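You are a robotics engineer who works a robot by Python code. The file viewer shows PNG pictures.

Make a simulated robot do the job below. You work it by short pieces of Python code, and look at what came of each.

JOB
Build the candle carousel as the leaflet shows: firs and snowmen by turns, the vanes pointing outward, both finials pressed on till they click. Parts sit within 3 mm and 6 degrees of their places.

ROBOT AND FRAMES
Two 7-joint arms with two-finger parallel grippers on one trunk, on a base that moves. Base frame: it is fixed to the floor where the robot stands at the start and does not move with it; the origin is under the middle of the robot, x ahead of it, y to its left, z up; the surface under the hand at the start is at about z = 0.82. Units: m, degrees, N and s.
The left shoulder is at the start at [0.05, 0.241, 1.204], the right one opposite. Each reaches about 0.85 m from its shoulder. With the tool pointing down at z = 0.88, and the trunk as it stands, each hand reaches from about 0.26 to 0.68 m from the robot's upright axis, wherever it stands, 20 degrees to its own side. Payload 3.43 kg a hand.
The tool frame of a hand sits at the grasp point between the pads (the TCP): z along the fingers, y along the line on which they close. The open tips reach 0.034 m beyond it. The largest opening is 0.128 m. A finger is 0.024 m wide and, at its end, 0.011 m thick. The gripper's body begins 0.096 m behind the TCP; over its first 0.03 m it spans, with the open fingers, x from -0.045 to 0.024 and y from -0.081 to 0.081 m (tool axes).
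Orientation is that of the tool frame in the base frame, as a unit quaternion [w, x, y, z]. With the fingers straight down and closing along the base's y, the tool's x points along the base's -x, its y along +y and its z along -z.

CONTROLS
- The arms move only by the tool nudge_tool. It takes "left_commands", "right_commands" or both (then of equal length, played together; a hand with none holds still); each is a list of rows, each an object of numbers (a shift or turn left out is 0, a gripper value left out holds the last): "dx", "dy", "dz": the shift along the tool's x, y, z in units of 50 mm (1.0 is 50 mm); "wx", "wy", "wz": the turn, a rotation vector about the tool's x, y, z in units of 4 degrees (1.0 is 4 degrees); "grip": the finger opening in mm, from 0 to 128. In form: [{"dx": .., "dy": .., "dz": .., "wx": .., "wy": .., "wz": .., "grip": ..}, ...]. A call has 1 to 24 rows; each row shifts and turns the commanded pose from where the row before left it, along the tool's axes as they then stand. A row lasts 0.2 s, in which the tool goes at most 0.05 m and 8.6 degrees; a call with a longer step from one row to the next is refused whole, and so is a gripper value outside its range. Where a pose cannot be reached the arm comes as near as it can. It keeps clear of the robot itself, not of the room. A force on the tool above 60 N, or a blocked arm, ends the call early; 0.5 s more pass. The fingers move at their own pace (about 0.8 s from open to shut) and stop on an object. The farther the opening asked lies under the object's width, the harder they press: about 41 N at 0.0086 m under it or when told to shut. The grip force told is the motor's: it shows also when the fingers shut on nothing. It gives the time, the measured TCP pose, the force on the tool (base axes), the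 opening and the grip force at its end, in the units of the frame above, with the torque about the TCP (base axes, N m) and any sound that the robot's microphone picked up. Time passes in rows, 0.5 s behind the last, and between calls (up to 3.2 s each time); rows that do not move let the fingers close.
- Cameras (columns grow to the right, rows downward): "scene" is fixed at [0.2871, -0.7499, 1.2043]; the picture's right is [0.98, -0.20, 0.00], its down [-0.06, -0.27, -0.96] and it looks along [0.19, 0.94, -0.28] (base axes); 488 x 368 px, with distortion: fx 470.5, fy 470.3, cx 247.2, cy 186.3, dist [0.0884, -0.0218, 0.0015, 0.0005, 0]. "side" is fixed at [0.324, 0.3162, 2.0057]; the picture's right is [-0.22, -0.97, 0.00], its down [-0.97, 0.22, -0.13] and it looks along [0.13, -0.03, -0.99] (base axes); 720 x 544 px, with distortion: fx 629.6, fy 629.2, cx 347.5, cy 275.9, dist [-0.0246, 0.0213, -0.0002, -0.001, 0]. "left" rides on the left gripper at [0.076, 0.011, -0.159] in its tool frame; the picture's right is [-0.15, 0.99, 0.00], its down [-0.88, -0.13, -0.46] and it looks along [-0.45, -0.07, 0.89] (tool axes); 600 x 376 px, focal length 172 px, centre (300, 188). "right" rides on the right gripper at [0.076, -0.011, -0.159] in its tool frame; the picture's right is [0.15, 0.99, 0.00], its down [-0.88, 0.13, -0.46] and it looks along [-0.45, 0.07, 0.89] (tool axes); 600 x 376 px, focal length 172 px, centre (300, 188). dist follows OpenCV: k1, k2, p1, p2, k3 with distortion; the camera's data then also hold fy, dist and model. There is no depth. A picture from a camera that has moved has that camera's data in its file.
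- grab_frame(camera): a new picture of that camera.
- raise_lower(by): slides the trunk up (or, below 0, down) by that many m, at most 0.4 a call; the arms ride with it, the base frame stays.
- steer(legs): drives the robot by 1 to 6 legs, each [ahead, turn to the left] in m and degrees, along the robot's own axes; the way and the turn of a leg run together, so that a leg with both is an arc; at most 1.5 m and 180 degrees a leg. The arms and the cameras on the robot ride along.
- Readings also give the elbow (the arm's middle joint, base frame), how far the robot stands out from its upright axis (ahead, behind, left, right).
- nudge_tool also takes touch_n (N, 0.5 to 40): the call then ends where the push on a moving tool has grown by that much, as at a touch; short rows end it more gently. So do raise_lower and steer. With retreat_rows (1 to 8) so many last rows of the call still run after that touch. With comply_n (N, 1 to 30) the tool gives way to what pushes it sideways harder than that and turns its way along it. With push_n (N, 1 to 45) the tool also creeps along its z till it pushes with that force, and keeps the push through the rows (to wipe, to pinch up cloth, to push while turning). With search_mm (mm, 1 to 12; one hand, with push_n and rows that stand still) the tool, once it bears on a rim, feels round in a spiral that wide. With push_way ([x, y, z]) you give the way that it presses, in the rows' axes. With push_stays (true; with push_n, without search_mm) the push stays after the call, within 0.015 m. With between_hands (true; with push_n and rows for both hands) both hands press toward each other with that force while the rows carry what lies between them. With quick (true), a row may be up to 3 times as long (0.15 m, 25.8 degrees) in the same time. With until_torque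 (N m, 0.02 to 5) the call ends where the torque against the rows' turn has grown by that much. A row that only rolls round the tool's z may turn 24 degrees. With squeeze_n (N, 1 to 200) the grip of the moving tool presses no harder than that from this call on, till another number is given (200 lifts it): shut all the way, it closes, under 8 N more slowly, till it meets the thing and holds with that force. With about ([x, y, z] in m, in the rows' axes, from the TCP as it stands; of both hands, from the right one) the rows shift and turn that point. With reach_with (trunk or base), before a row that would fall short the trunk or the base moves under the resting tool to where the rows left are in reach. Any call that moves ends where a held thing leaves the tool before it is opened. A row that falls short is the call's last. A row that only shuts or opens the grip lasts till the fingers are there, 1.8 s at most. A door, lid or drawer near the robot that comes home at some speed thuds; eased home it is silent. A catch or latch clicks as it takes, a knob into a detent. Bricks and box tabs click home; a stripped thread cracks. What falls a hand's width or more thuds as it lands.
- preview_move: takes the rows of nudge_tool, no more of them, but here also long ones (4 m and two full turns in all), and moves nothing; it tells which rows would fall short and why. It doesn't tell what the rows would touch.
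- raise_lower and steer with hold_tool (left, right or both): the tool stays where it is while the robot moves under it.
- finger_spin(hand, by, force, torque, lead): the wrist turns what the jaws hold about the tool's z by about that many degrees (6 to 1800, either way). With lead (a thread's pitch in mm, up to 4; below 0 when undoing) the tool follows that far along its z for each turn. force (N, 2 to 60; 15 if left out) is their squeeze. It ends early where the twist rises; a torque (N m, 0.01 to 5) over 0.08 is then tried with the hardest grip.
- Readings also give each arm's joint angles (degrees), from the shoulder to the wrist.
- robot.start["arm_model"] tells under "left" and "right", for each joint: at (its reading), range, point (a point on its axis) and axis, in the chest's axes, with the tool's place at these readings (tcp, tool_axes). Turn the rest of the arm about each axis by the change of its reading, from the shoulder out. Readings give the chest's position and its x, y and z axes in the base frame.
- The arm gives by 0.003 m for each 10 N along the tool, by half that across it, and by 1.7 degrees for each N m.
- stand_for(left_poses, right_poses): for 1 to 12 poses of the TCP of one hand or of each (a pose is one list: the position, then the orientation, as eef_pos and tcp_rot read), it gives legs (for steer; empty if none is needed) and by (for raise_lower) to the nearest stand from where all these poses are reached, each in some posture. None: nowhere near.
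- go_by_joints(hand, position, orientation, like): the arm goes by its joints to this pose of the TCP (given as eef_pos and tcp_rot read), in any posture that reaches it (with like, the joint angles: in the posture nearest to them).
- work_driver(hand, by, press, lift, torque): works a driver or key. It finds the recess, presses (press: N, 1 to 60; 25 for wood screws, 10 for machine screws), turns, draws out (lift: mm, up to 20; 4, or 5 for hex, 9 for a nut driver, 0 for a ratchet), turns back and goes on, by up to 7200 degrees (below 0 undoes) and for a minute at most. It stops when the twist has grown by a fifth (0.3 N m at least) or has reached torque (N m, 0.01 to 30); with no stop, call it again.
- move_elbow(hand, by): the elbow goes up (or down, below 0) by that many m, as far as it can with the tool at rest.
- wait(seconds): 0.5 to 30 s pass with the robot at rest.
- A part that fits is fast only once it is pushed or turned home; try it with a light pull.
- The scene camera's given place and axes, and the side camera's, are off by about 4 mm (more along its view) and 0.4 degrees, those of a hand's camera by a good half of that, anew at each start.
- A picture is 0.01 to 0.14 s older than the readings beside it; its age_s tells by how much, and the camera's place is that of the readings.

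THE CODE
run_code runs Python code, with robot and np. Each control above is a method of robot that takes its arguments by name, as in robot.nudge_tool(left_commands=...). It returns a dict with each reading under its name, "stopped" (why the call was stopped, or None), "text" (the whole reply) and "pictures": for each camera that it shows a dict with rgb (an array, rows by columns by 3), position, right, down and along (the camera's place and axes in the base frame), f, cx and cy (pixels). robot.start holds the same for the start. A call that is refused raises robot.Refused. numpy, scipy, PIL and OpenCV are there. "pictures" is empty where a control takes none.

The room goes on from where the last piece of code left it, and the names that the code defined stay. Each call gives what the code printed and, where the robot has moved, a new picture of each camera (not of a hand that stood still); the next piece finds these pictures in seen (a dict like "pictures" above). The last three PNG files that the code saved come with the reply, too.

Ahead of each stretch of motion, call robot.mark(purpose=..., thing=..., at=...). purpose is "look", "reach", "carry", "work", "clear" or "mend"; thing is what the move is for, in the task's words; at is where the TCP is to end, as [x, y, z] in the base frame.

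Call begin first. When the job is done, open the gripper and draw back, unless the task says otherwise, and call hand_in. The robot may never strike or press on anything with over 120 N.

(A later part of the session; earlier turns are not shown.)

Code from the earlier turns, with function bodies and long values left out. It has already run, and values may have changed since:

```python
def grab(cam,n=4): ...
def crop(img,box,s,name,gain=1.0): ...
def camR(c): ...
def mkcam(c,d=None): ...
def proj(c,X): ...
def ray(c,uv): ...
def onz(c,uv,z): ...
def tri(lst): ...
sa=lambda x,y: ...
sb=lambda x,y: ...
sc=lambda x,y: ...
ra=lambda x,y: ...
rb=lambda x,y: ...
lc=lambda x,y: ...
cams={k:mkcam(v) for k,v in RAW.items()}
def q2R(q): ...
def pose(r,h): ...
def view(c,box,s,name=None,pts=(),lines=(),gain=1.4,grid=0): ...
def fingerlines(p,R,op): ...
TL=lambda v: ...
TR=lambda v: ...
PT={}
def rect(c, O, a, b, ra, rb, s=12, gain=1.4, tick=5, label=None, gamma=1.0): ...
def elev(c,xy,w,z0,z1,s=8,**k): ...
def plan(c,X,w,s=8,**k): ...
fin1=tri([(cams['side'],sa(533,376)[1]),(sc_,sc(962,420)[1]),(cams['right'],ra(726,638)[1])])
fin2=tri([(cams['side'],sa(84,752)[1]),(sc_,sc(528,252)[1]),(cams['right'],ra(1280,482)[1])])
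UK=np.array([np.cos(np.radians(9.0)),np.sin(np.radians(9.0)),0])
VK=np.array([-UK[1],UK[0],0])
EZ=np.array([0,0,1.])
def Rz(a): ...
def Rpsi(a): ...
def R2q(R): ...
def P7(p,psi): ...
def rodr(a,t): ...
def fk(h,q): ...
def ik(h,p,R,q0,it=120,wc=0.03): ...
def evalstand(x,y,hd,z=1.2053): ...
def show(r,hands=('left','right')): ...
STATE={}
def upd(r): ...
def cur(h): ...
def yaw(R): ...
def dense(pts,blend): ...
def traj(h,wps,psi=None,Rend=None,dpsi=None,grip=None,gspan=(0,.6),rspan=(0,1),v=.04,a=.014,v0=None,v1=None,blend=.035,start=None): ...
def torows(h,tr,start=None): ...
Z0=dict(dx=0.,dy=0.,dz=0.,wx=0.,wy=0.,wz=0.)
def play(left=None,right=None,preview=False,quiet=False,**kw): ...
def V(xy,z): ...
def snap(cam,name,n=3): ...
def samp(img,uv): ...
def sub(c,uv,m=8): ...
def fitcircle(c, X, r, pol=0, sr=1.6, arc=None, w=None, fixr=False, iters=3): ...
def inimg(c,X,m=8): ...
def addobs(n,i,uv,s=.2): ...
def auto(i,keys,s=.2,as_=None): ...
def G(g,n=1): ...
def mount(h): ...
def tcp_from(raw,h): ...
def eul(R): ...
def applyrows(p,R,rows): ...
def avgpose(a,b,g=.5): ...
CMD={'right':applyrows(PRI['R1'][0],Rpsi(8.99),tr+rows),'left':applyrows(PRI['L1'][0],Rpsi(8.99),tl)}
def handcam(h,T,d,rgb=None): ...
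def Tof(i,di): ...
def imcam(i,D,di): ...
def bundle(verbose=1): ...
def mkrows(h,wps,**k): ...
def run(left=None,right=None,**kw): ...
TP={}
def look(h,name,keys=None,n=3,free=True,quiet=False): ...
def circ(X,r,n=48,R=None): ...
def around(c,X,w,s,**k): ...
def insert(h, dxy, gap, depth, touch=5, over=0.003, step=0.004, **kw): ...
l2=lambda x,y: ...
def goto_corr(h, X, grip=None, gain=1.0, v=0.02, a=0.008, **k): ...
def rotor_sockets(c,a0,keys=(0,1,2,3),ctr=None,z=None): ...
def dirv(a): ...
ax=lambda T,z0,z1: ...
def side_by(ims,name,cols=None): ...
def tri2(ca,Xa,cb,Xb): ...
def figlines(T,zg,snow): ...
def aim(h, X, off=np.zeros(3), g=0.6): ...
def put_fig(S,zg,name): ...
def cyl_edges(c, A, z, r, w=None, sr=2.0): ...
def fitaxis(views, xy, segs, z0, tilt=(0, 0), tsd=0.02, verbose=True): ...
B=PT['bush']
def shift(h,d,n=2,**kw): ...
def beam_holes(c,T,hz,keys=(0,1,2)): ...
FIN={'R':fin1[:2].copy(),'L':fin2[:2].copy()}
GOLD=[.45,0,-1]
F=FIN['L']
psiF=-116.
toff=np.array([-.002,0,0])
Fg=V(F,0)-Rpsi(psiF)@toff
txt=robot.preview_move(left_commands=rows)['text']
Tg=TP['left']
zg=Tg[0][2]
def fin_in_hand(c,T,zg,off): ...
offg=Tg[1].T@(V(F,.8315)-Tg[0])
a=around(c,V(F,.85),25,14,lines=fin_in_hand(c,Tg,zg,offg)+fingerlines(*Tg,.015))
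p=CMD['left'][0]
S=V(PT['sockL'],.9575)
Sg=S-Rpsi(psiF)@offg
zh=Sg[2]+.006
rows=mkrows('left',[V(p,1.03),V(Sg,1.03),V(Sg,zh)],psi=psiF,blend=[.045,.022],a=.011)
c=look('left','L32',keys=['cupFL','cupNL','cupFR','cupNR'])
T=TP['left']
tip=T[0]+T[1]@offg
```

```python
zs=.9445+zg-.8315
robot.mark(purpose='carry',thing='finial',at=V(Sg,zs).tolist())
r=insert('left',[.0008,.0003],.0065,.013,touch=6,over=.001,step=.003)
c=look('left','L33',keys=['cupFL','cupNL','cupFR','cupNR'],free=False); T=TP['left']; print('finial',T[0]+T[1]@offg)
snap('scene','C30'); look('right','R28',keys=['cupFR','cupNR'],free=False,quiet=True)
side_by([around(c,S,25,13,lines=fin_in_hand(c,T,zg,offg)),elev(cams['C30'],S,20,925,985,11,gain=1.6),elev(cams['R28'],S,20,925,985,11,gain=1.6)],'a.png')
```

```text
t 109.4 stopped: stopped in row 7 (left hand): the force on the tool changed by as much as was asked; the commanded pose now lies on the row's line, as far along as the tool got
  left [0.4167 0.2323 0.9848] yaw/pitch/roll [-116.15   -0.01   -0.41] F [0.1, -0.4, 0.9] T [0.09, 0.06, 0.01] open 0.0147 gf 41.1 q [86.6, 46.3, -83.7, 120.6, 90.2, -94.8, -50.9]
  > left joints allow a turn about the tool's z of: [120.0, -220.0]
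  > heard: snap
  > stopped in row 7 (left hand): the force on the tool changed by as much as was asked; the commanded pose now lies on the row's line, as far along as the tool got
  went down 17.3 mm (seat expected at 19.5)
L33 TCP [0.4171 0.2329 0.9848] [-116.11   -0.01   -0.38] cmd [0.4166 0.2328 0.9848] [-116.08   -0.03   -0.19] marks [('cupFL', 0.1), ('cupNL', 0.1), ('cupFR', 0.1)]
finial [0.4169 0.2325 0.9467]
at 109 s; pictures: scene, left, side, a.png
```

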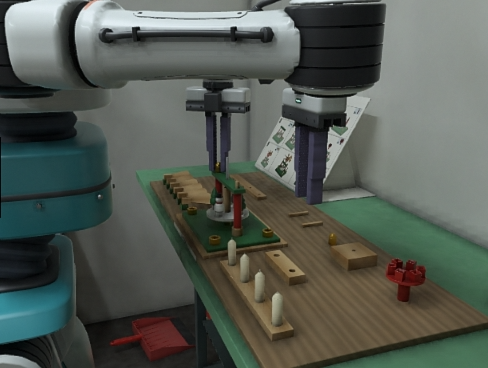

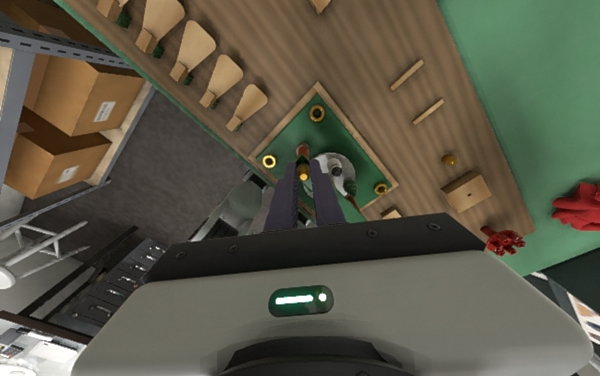

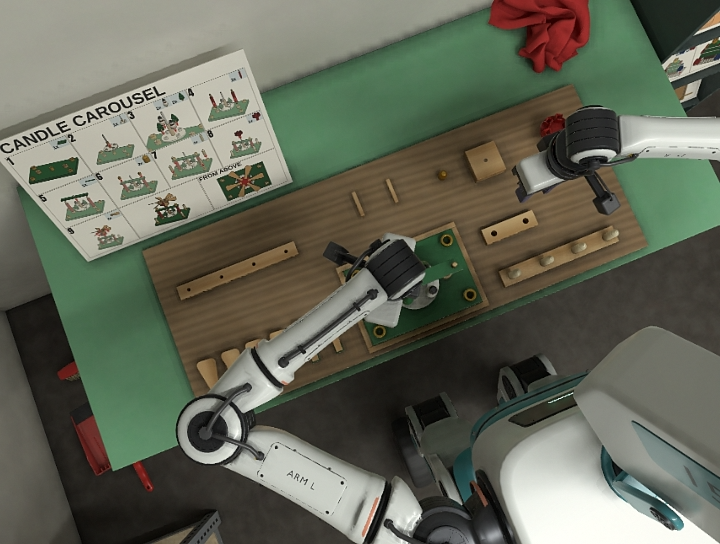

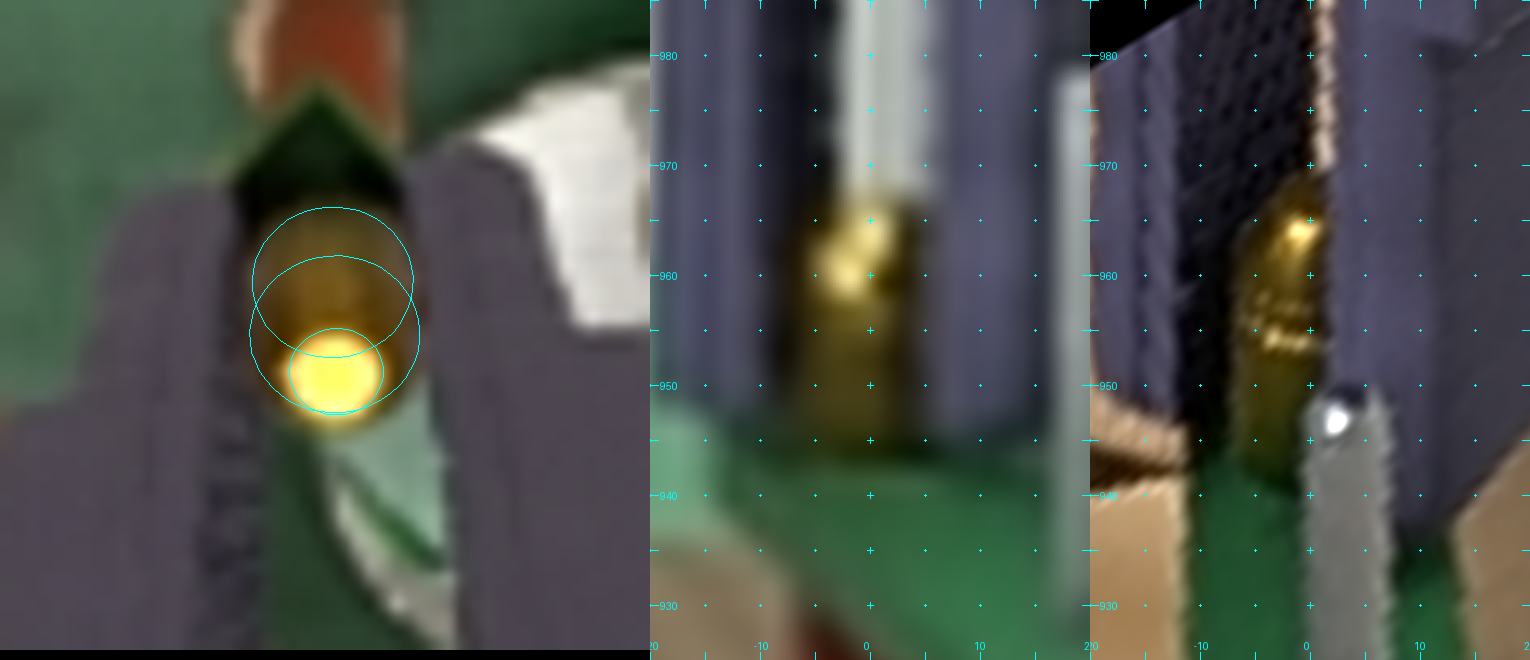

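```python
robot.mark(purpose='work',thing='finial',at=V(Sg,zs).tolist())
keep=CMD['left']
r=run(left=[dict(Z0)]*4,push_n=18)
c=look('left','L34',keys=['cupFL','cupNL','cupFR','cupNR'],free=False); T=TP['left']; print('finial',T[0]+T[1]@offg)
snap('scene','C31'); look('right','R29',keys=['cupFR','cupNR'],free=False,quiet=True)
side_by([around(c,S,25,13,lines=fin_in_hand(c,T,zg,offg)),elev(cams['C31'],S,20,925,985,11,gain=1.6),elev(cams['R29'],S,20,925,985,11,gain=1.6)],'a.png')
```

```text
t 110.4 stopped: None
  left [0.4181 0.2323 0.9844] yaw/pitch/roll [-116.24    0.      0.  ] F [-2.7, 0.4, 17.7] T [0.04, 0.1, 0.01] open 0.0147 gf 40.7 q [86.4, 46.4, -83.6, 120.6, 89.8, -94.6, -51.1]
  > left joints allow a turn about the tool's z of: [120.0, -220.0]
L34 TCP [0.4179 0.2325 0.9841] [-116.16    0.     -0.03] cmd [0.4181 0.2323 0.9844] [-116.24    0.      0.  ] marks [('cupFL', 0.2), ('cupNL', 0.1), ('cupFR', 0.2)]
finial [0.4178 0.232  0.946 ]
at 110 s; pictures: scene, side, a.png
```

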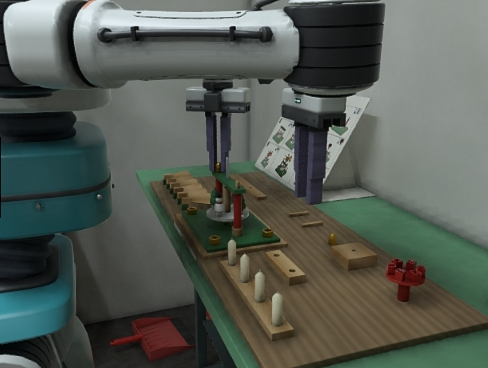

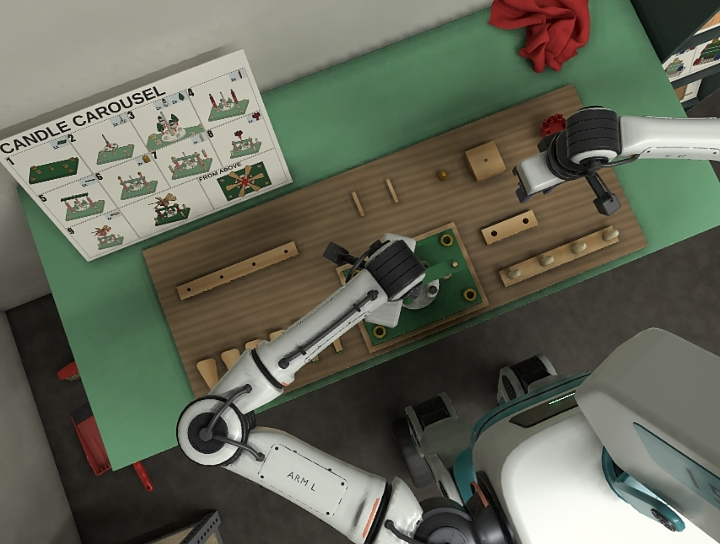

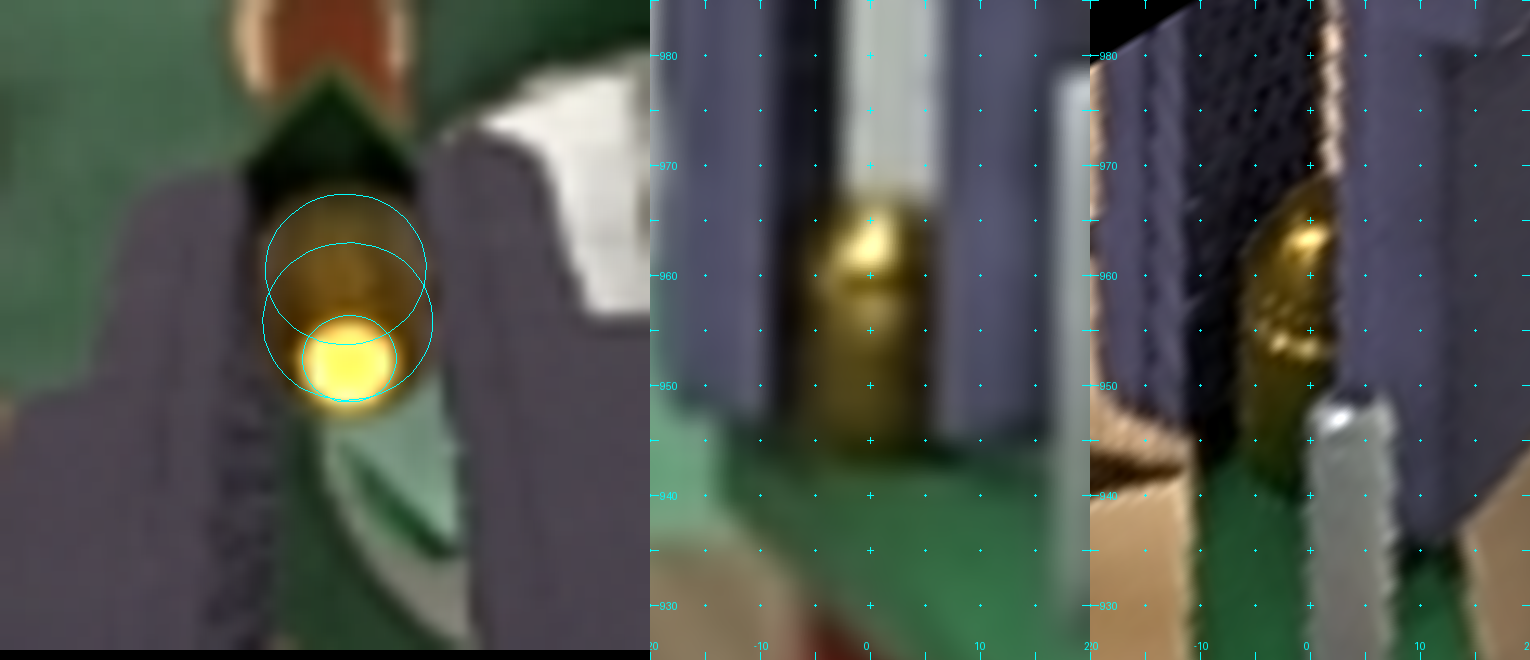

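```python
r=robot.wait(seconds=.5); upd(r); show(r,['left'])
fz=STATE['left_force'][2]; up=max(0,fz)*.0003+.0025; print(up)
CMD['left']=(cur('left')[0]-EZ*max(0,fz)*.0003,keep[1]); CMD['left']=(V(keep[0],CMD['left'][0][2]),keep[1])
p,R=CMD['left']; n=2
r=run(left=torows('left',[(p+EZ*up*k/n,R,None) for k in range(1,n+1)],start=(p,R)))
c=look('left','L35',keys=['cupFL','cupNL','cupFR','cupNR'],free=False); T=TP['left']; print('finial',T[0]+T[1]@offg)
snap('scene','C32')
side_by([elev(cams[k],S,25,915,985,11,gain=1.8) for k in('C31','C32')],'a.png')
```

```text
t 111.0 stopped: None
  left [0.4181 0.2323 0.9844] yaw/pitch/roll [-116.24    0.      0.  ] F [-1.9, 0.4, 18.2] T [0.04, 0.12, -0.01] open 0.0147 gf 40.9 q [86.4, 46.4, -83.5, 120.6, 89.8, -94.6, -51.1]
0.00796
t 111.6 stopped: None
  left [0.416  0.2322 0.9842] yaw/pitch/roll [-116.24    0.      0.  ] F [-1.1, -0.5, 0.0] T [-0.04, 0.0, 0.01] open 0.0147 gf 41.2 q [86.5, 46.4, -83.4, 120.9, 90.0, -94.8, -50.7]
  > left joints allow a turn about the tool's z of: [120.0, -220.0]
L35 TCP [0.4167 0.2327 0.9839] [-116.21   -0.01   -0.11] cmd [0.4165 0.2327 0.9865] [-116.1    -0.03   -0.16] marks [('cupFL', 0.1), ('cupNL', 0.1)]
finial [0.4166 0.2322 0.9458]
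at 112 s; pictures: scene, side, a.png
```

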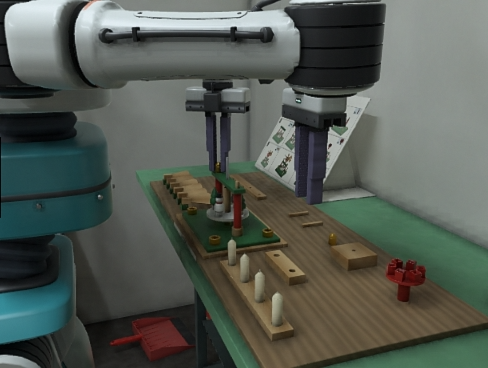

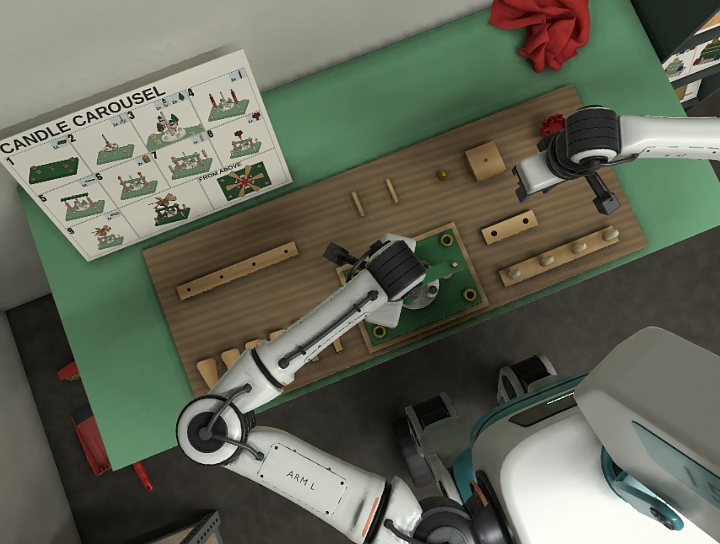

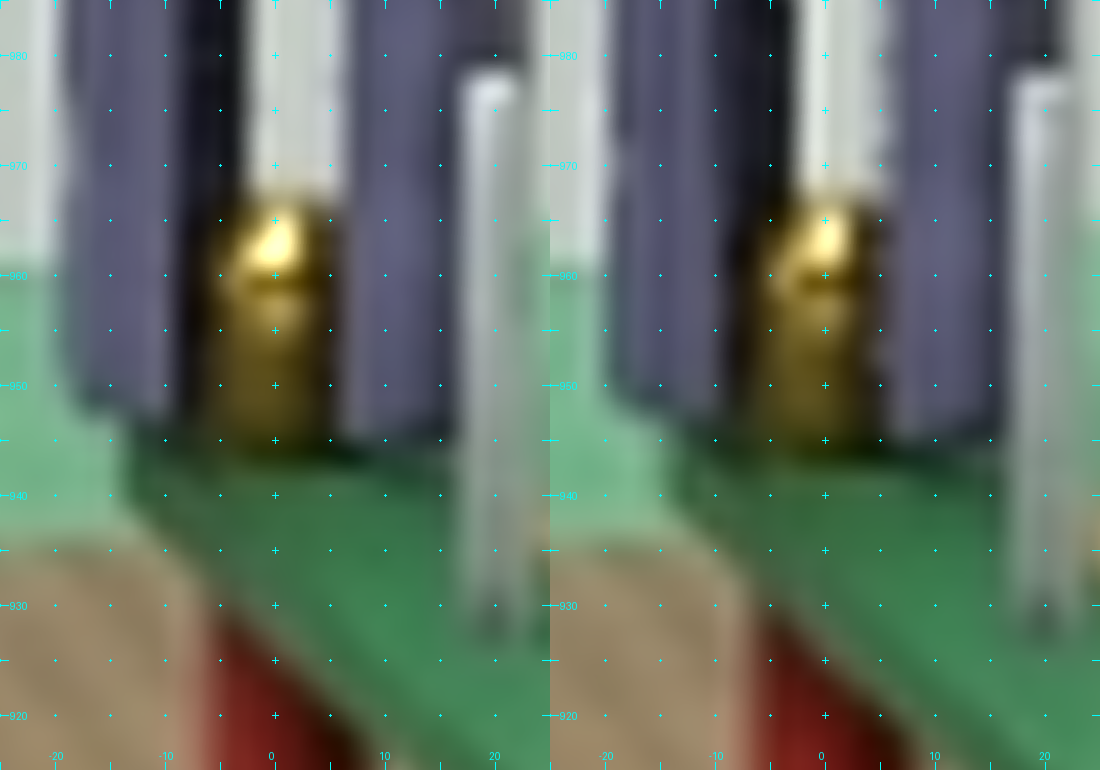

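```python
CMD['left']=(V(CMD['left'][0],.9841),CMD['left'][1]); p,R=CMD['left']
r=run(left=torows('left',[(p+EZ*.003*k/2,R,None) for k in range(1,3)],start=(p,R)))
c=look('left','L36',keys=['cupFL','cupNL','cupFR','cupNR'],free=False); T=TP['left']; print('finial',T[0]+T[1]@offg)
snap('scene','C33'); look('right','R30',keys=['cupFR','cupNR'],free=False,quiet=True)
side_by([elev(cams[k],S,22,915,985,10,gain=1.8) for k in('C32','C33','R29','R30')],'a.png')
```

```text
t 112.2 stopped: None
  left [0.4163 0.2319 0.9875] yaw/pitch/roll [-116.09   -0.13   -0.22] F [-0.2, 0.6, -0.5] T [-0.04, -0.02, -0.02] open 0.0147 gf 40.9 q [86.7, 46.4, -83.2, 120.8, 90.5, -95.1, -50.8]
  > left joints allow a turn about the tool's z of: [120.0, -220.0]
L36 TCP [0.417  0.2328 0.9873] [-116.08   -0.07   -0.26] cmd [0.4165 0.2326 0.9872] [-116.1    -0.04   -0.17] marks [('cupFL', 0.1), ('cupNL', 0.1)]
finial [0.4168 0.2323 0.9491]
at 112 s; pictures: scene, left, side, a.png
```

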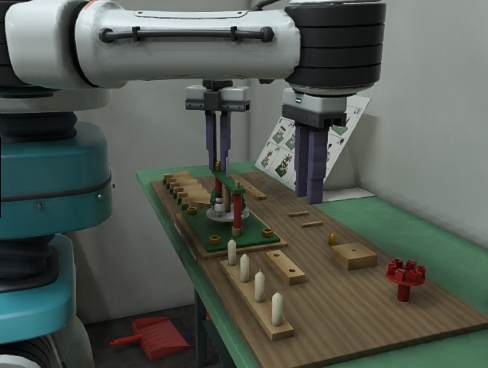

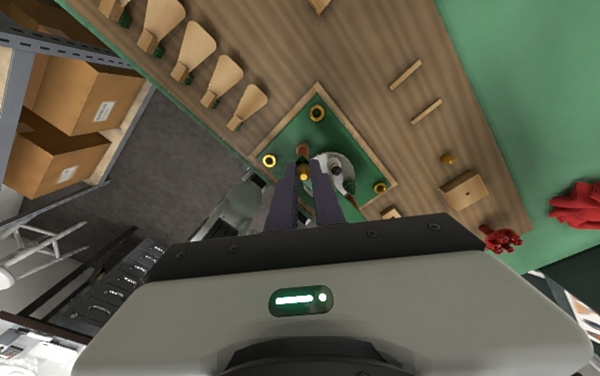

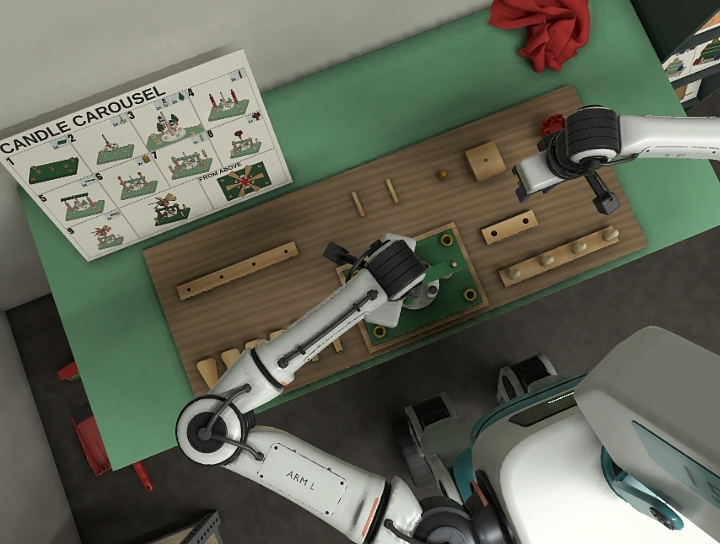

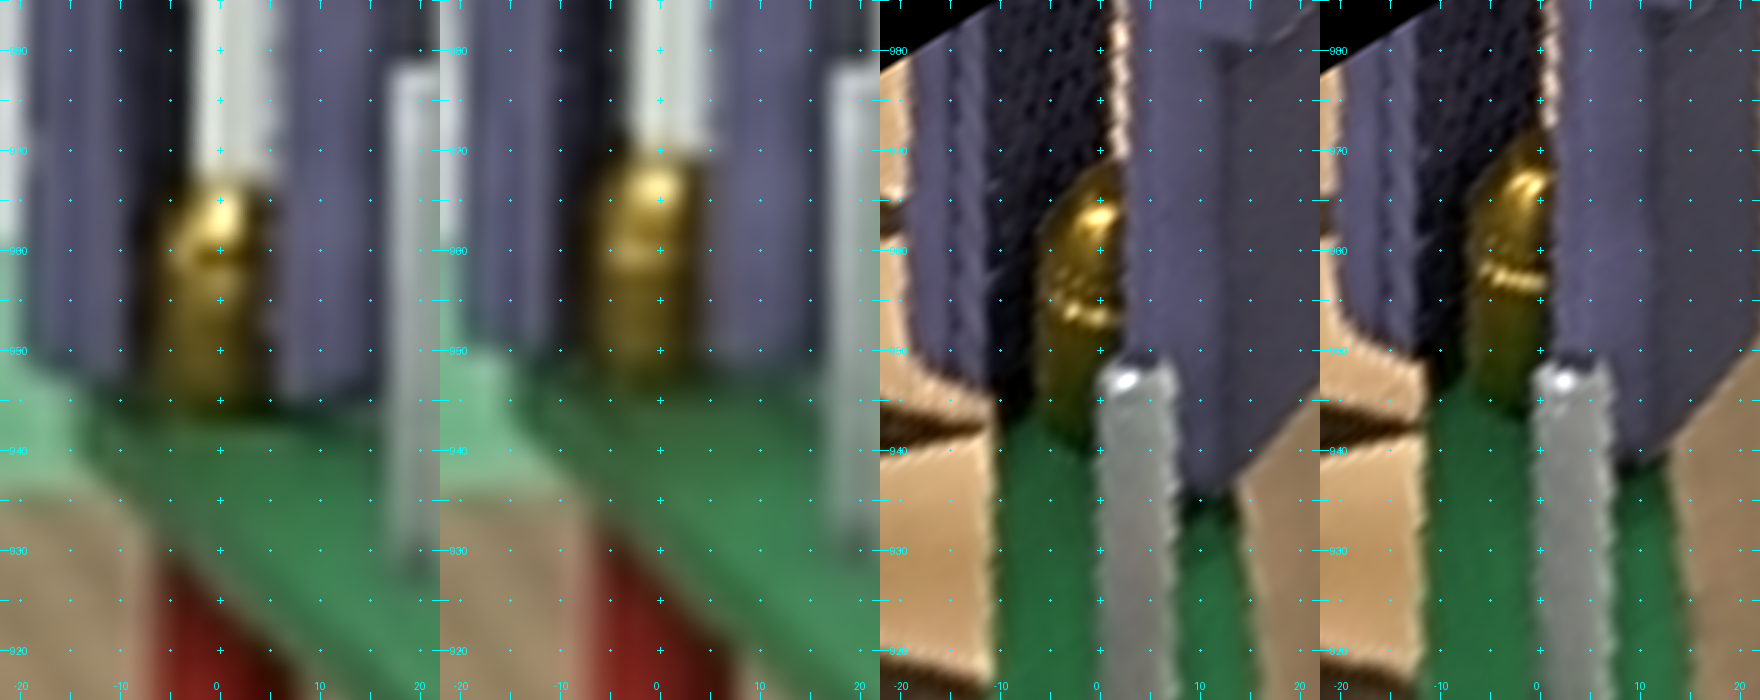

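```python
p,R=CMD['left']
r=run(left=torows('left',[(p+np.array([-.0004,0,-.0042])*k/2,R,None) for k in range(1,3)],start=(p,R)))
assert STATE['left_eef_pos'][2]<.9858
p=CMD['left'][0]; W=np.array([.41,.38,1.0])
robot.mark(purpose='clear',thing='finial',at=W.tolist())
rows=G(30)+mkrows('left',[V(p,1.025),W],psi=9,blend=[.012],rspan=(.25,1),a=.012)
txt=robot.preview_move(left_commands=rows)['text']; print(txt,len(rows))
if 'every row' in txt:
    r=run(left=rows)
    look('left','L37',keys=['cupFL','cupNL','cupNR','cupFR'])
    F=FIN['R']
    robot.mark(purpose='reach',thing='finial',at=V(F,.8695).tolist())
    r=run(right=mkrows('right',[V(F,.96),V(F,.893)],psi=9,blend=[.05],grip=30,a=.012))
    c=look('right','R31',keys=['cupFR','cupNR']); T=TP['right']
    a=around(c,V(F,.85),30,12,lines=[circ(V(F,.8303),.0075),circ(V(F,.844),.0075),circ(V(F,.852),.004)]+fingerlines(V(F,.8695),Rpsi(9),.030)[0::3])
    snap('scene','C34'); snap('side','S13')
    side_by([a,elev(cams['C34'],B,45,850,1000,5.5,gain=1.6),elev(cams['L37'],PT['sockL'],25,850,1000,5.5,gain=1.4)],'a.png')
    rect(cams['S13'],V(B,.9575),-VK,UK,(-90,90),(-20,20),8).save('b.png')
```

```text
t 112.9 stopped: None
  left [0.4165 0.2327 0.9842] yaw/pitch/roll [-116.09    0.16   -0.04] F [1.0, 0.7, 3.1] T [0.03, -0.06, 0.0] open 0.0147 gf 41.3 q [86.3, 46.6, -83.4, 121.1, 89.8, -94.7, -50.7]
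  > left joints allow a turn about the tool's z of: [120.0, -220.0]
every row is in reach 19
t 117.6 stopped: None
  left [0.4091 0.3805 0.9994] yaw/pitch/roll [9.18 0.   0.  ] F [0.1, -1.1, -0.2] T [-0.04, -0.02, 0.04] open 0.0295 gf 0.0 q [86.0, 69.4, -80.5, 117.0, 91.4, -95.7, 47.8]
  > left joints allow a turn about the tool's z of: [220.0, -120.0]
L37 TCP [0.4101 0.3804 0.9994] [ 9.23 -0.06 -0.04] cmd [0.4099 0.3801 0.9999] [9.03 0.   0.  ] marks [('cupFL', 0.1), ('cupNL', 0.0), ('cupNR', 0.2)]
t 119.6 stopped: None
  right [0.6202 0.0607 0.8929] yaw/pitch/roll [ 8.83  0.12 -0.11] F [1.2, -0.5, 0.1] T [0.02, -0.01, -0.01] open 0.0299 gf 0.0 q [81.9, 6.7, -90.8, 59.5, -96.0, 84.5, -126.8]
  > right joints allow a turn about the tool's z of: [300.0, -40.0]
R31 TCP [0.6197 0.0614 0.8922] [ 8.88  0.12 -0.14] cmd [0.6212 0.0626 0.893 ] [ 8.97  0.02 -0.02] marks [('cupFR', 0.0)]
at 120 s; pictures: scene, right, left, side, a.png, b.png
```

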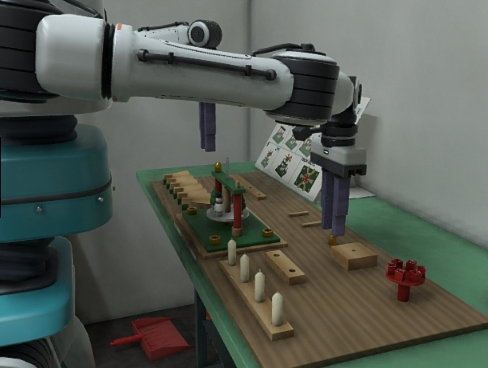

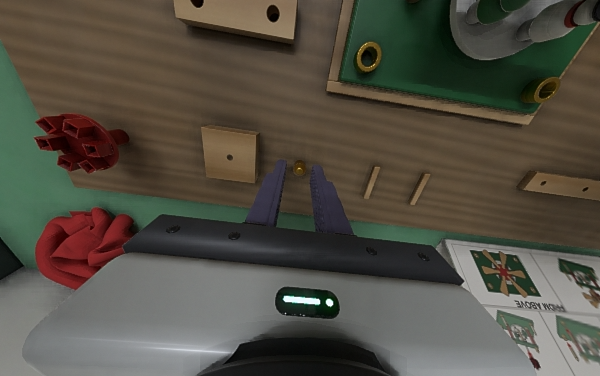

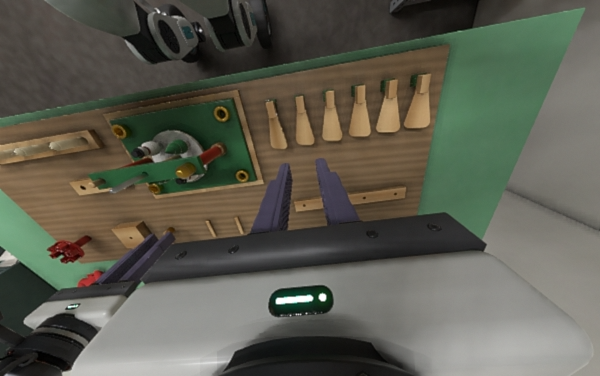

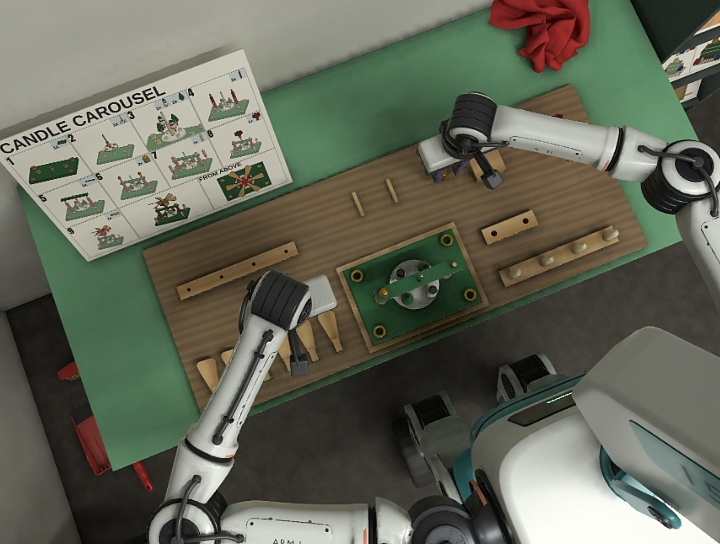

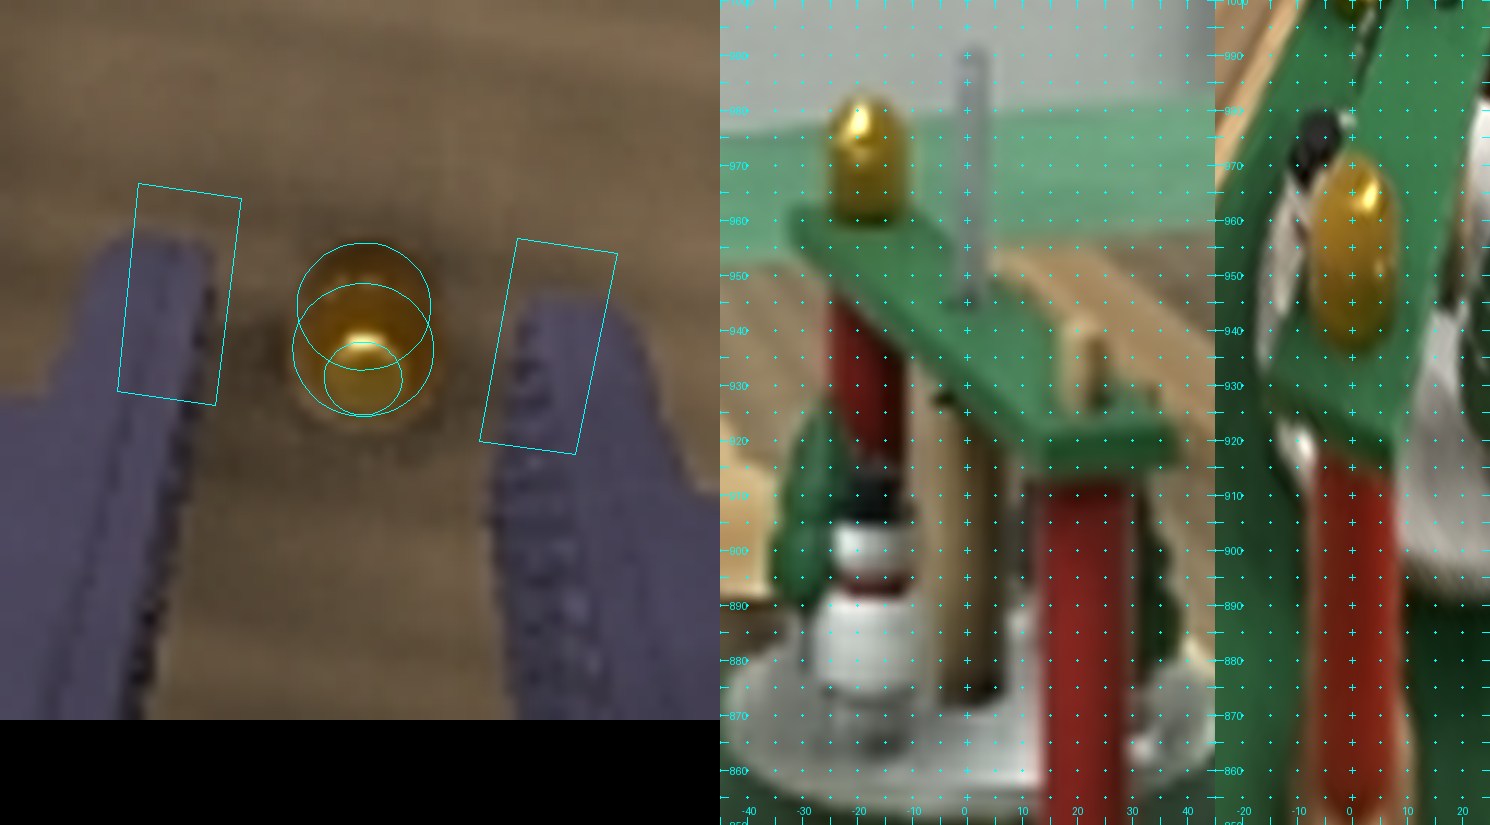

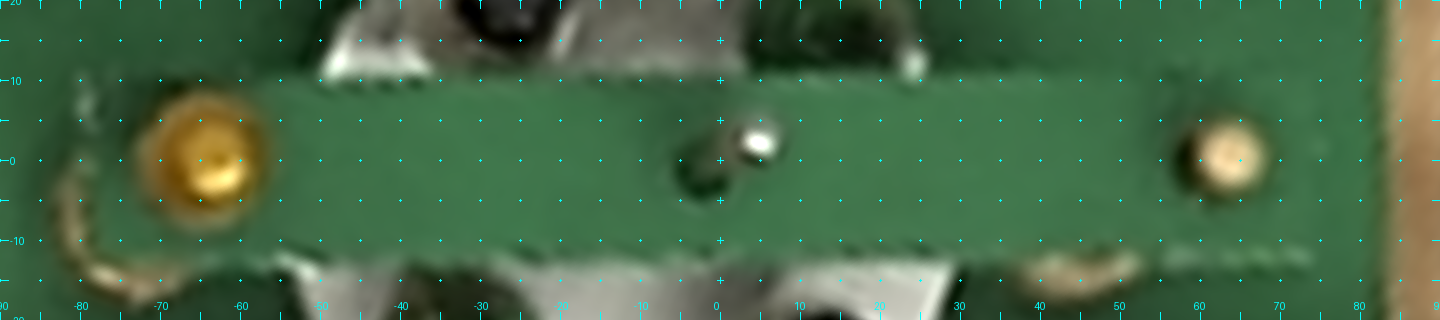

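```python
F=FIN['R']+[.0002,.0002]
r=run(right=goto_corr('right',V(F,.8692),gain=.6)+G(0),squeeze_n=45)
c=look('right','R32',keys=['cupFR'],free=False); Tg=TP['right']; zg=Tg[0][2]
assert .012<STATE['right_opening']<.017
offg=Tg[1].T@(V(F,.8303)-Tg[0]); print(offg); offg[1]=.0002
a=around(c,V(F,.85),25,14,lines=fin_in_hand(c,Tg,zg,offg)+fingerlines(*Tg,.015))
p=CMD['right'][0]; S=V(PT['sockR']+[.0002,0,0],.9575); Sg=S-Rpsi(9)@offg; zh=Sg[2]+.006
rows=mkrows('right',[V(p,1.03),V(Sg,1.03),V(Sg,zh)],psi=9,blend=[.09,.022],a=.011)
robot.mark(purpose='carry',thing='finial',at=V(Sg,zh).tolist())
r=run(right=rows)
c=look('right','R33',keys=['cupFL','cupNL','cupFR','cupNR']); T=TP['right']; tip=T[0]+T[1]@offg; print('finial',tip,'peg',S)
snap('scene','C35'); look('left','L38',keys=['cupFL','cupNL','cupNR'],free=False,quiet=True)
side_by([a,around(c,S,25,14,lines=fin_in_hand(c,T,zg,offg)+[circ(S,.004),circ(V(S,.9445),.0045)]),elev(cams['C35'],S,20,935,995,11,gain=1.6),elev(cams['L38'],S,20,935,995,11,gain=1.6)],'a.png',2)
```

```text
t 121.3 stopped: None
  right [0.6213 0.0623 0.8693] yaw/pitch/roll [ 8.83  0.01 -0.11] F [0.0, 0.3, 0.2] T [0.01, -0.04, 0.07] open 0.0145 gf 41.3 q [79.9, 5.5, -91.8, 56.9, -97.0, 82.3, -127.9]
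  > right joints allow a turn about the tool's z of: [300.0, -40.0]
R32 TCP [0.6216 0.0627 0.8696] [ 8.82  0.02 -0.08] cmd [0.6218 0.0631 0.8697] [ 8.93  0.04 -0.06] marks [('cupFR', 0.0)]
[-0.      0.0004  0.0393]
t 124.2 stopped: None
  right [0.4381 0.106  1.0025] yaw/pitch/roll [ 8.83  0.12 -0.11] F [0.9, 0.2, 0.4] T [0.0, 0.01, -0.01] open 0.0145 gf 41.1 q [91.5, 6.7, -85.3, 96.8, -87.9, 94.7, -89.6]
  > right joints allow a turn about the tool's z of: [260.0, -80.0]
R33 TCP [0.4374 0.1062 1.0025] [ 8.89  0.08 -0.09] cmd [0.4367 0.106  1.0028] [ 8.97  0.02 -0.02] marks [('cupFL', 0.2), ('cupNL', 0.0), ('cupNR', 0.2)]
finial [0.4373 0.1063 0.9631] peg [0.4365 0.1062 0.9575]
at 124 s; pictures: scene, right, side, a.png
```

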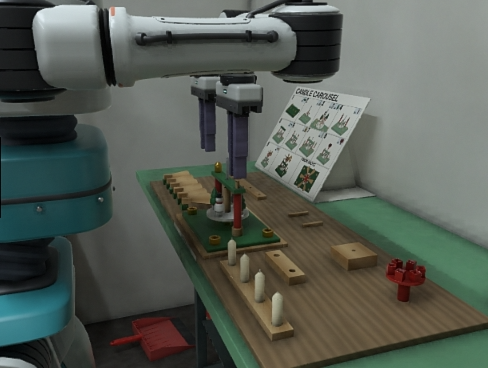

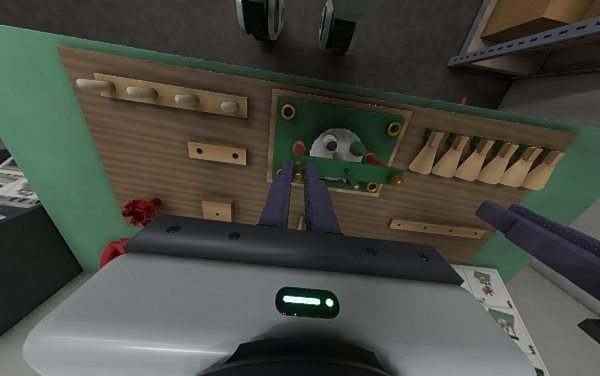

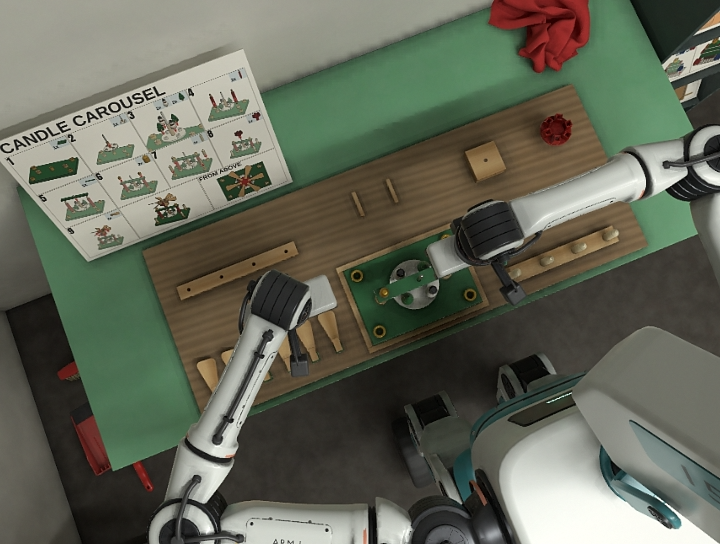

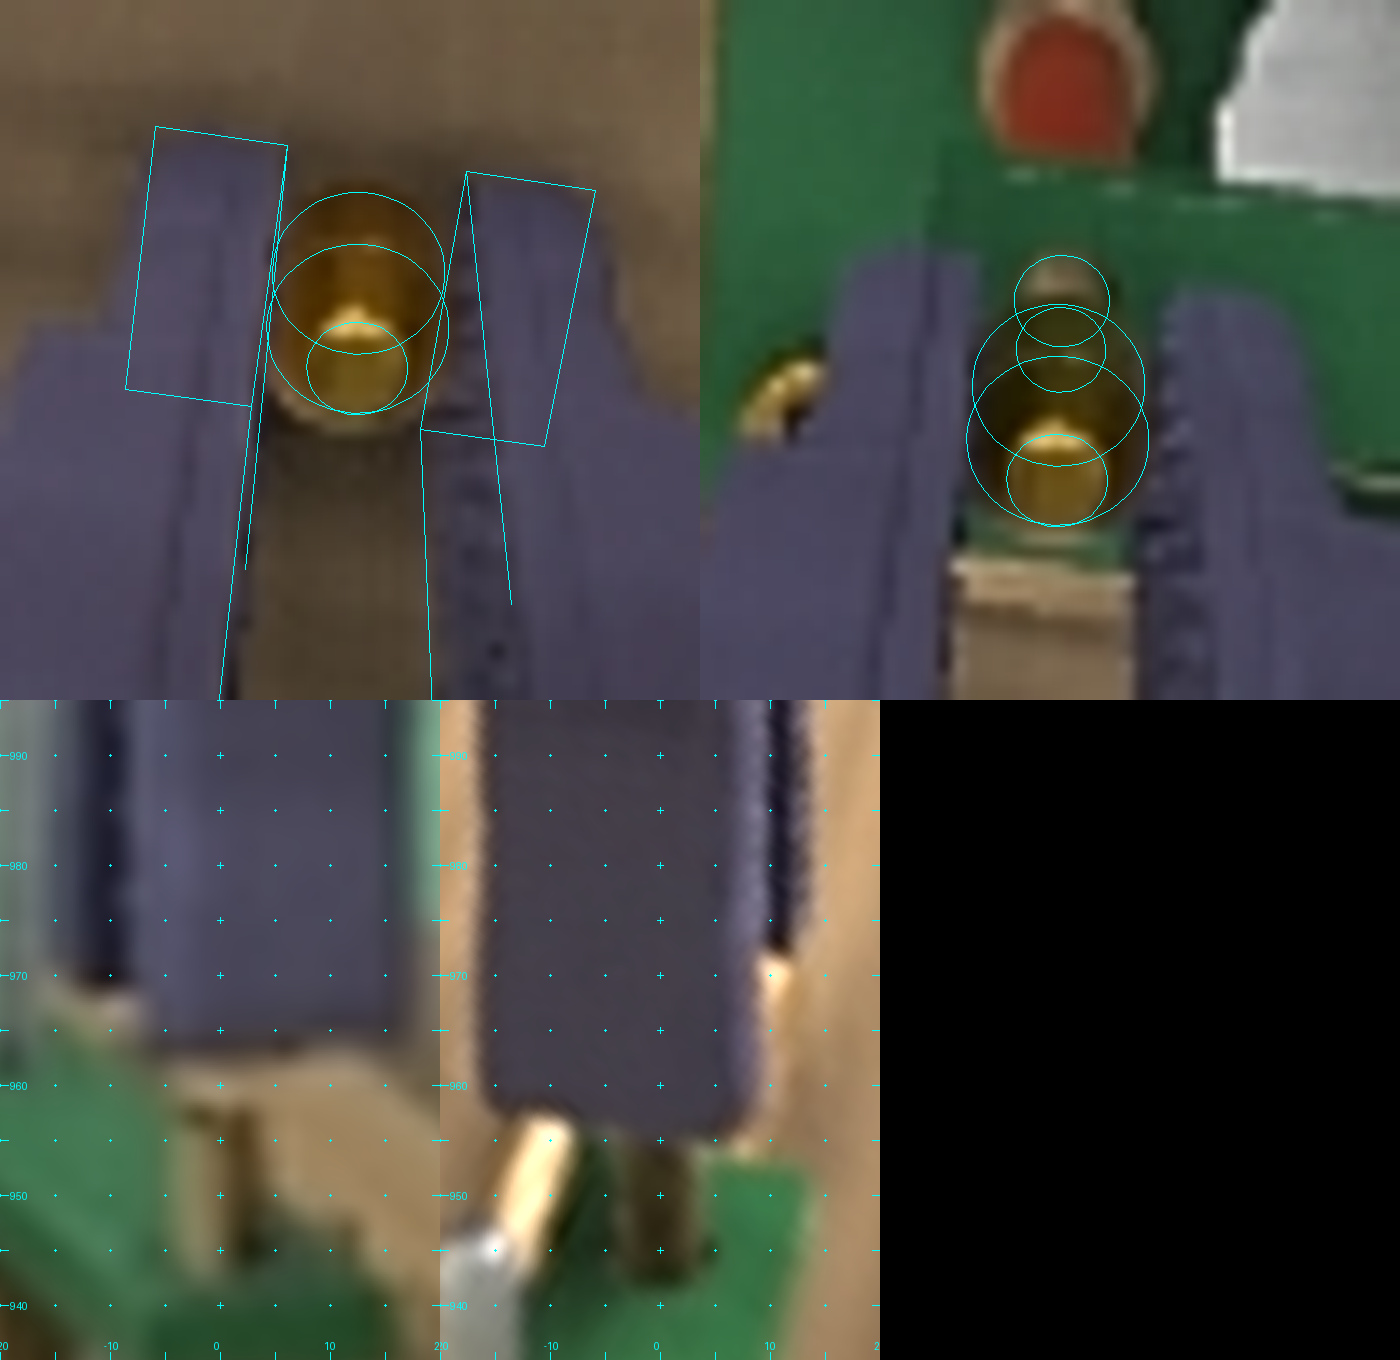

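```python
zs=.9445+zg-.8303
robot.mark(purpose='work',thing='finial',at=V(Sg,zs).tolist())
r=insert('right',[-.0006,-.0001],.0056,.013,touch=15,over=.005,step=.003)
c=look('right','R34',keys=['cupFL','cupNL','cupFR','cupNR'],free=False); T=TP['right']; print('finial',T[0]+T[1]@offg,zs)
snap('scene','C36')
side_by([around(c,S,25,13,lines=fin_in_hand(c,T,zg,offg)),elev(cams['C36'],S,25,915,985,10,gain=1.6)],'a.png')
```

```text
t 126.1 stopped: None
  right [0.437  0.1051 0.9846] yaw/pitch/roll [ 8.83 -0.35  0.09] F [1.7, 0.3, 9.9] T [-0.02, -0.05, 0.01] open 0.0145 gf 41.4 q [89.8, 6.7, -86.9, 97.5, -90.0, 93.1, -89.1]
  > right joints allow a turn about the tool's z of: [260.0, -80.0]
  > heard: snap
  ! off the aim by [ 0.7 -0.9  5.5]
  went down 17.9 mm (seat expected at 18.6)
R34 TCP [0.4359 0.1059 0.9844] [ 8.86 -0.3   0.  ] cmd [0.4363 0.106  0.9791] [ 8.95  0.04 -0.04] marks [('cupFL', 0.4), ('cupNL', 0.1), ('cupNR', 0.1)]
finial [0.436  0.1061 0.945 ] 0.9838404322015679
at 126 s; pictures: scene, right, side, a.png
```

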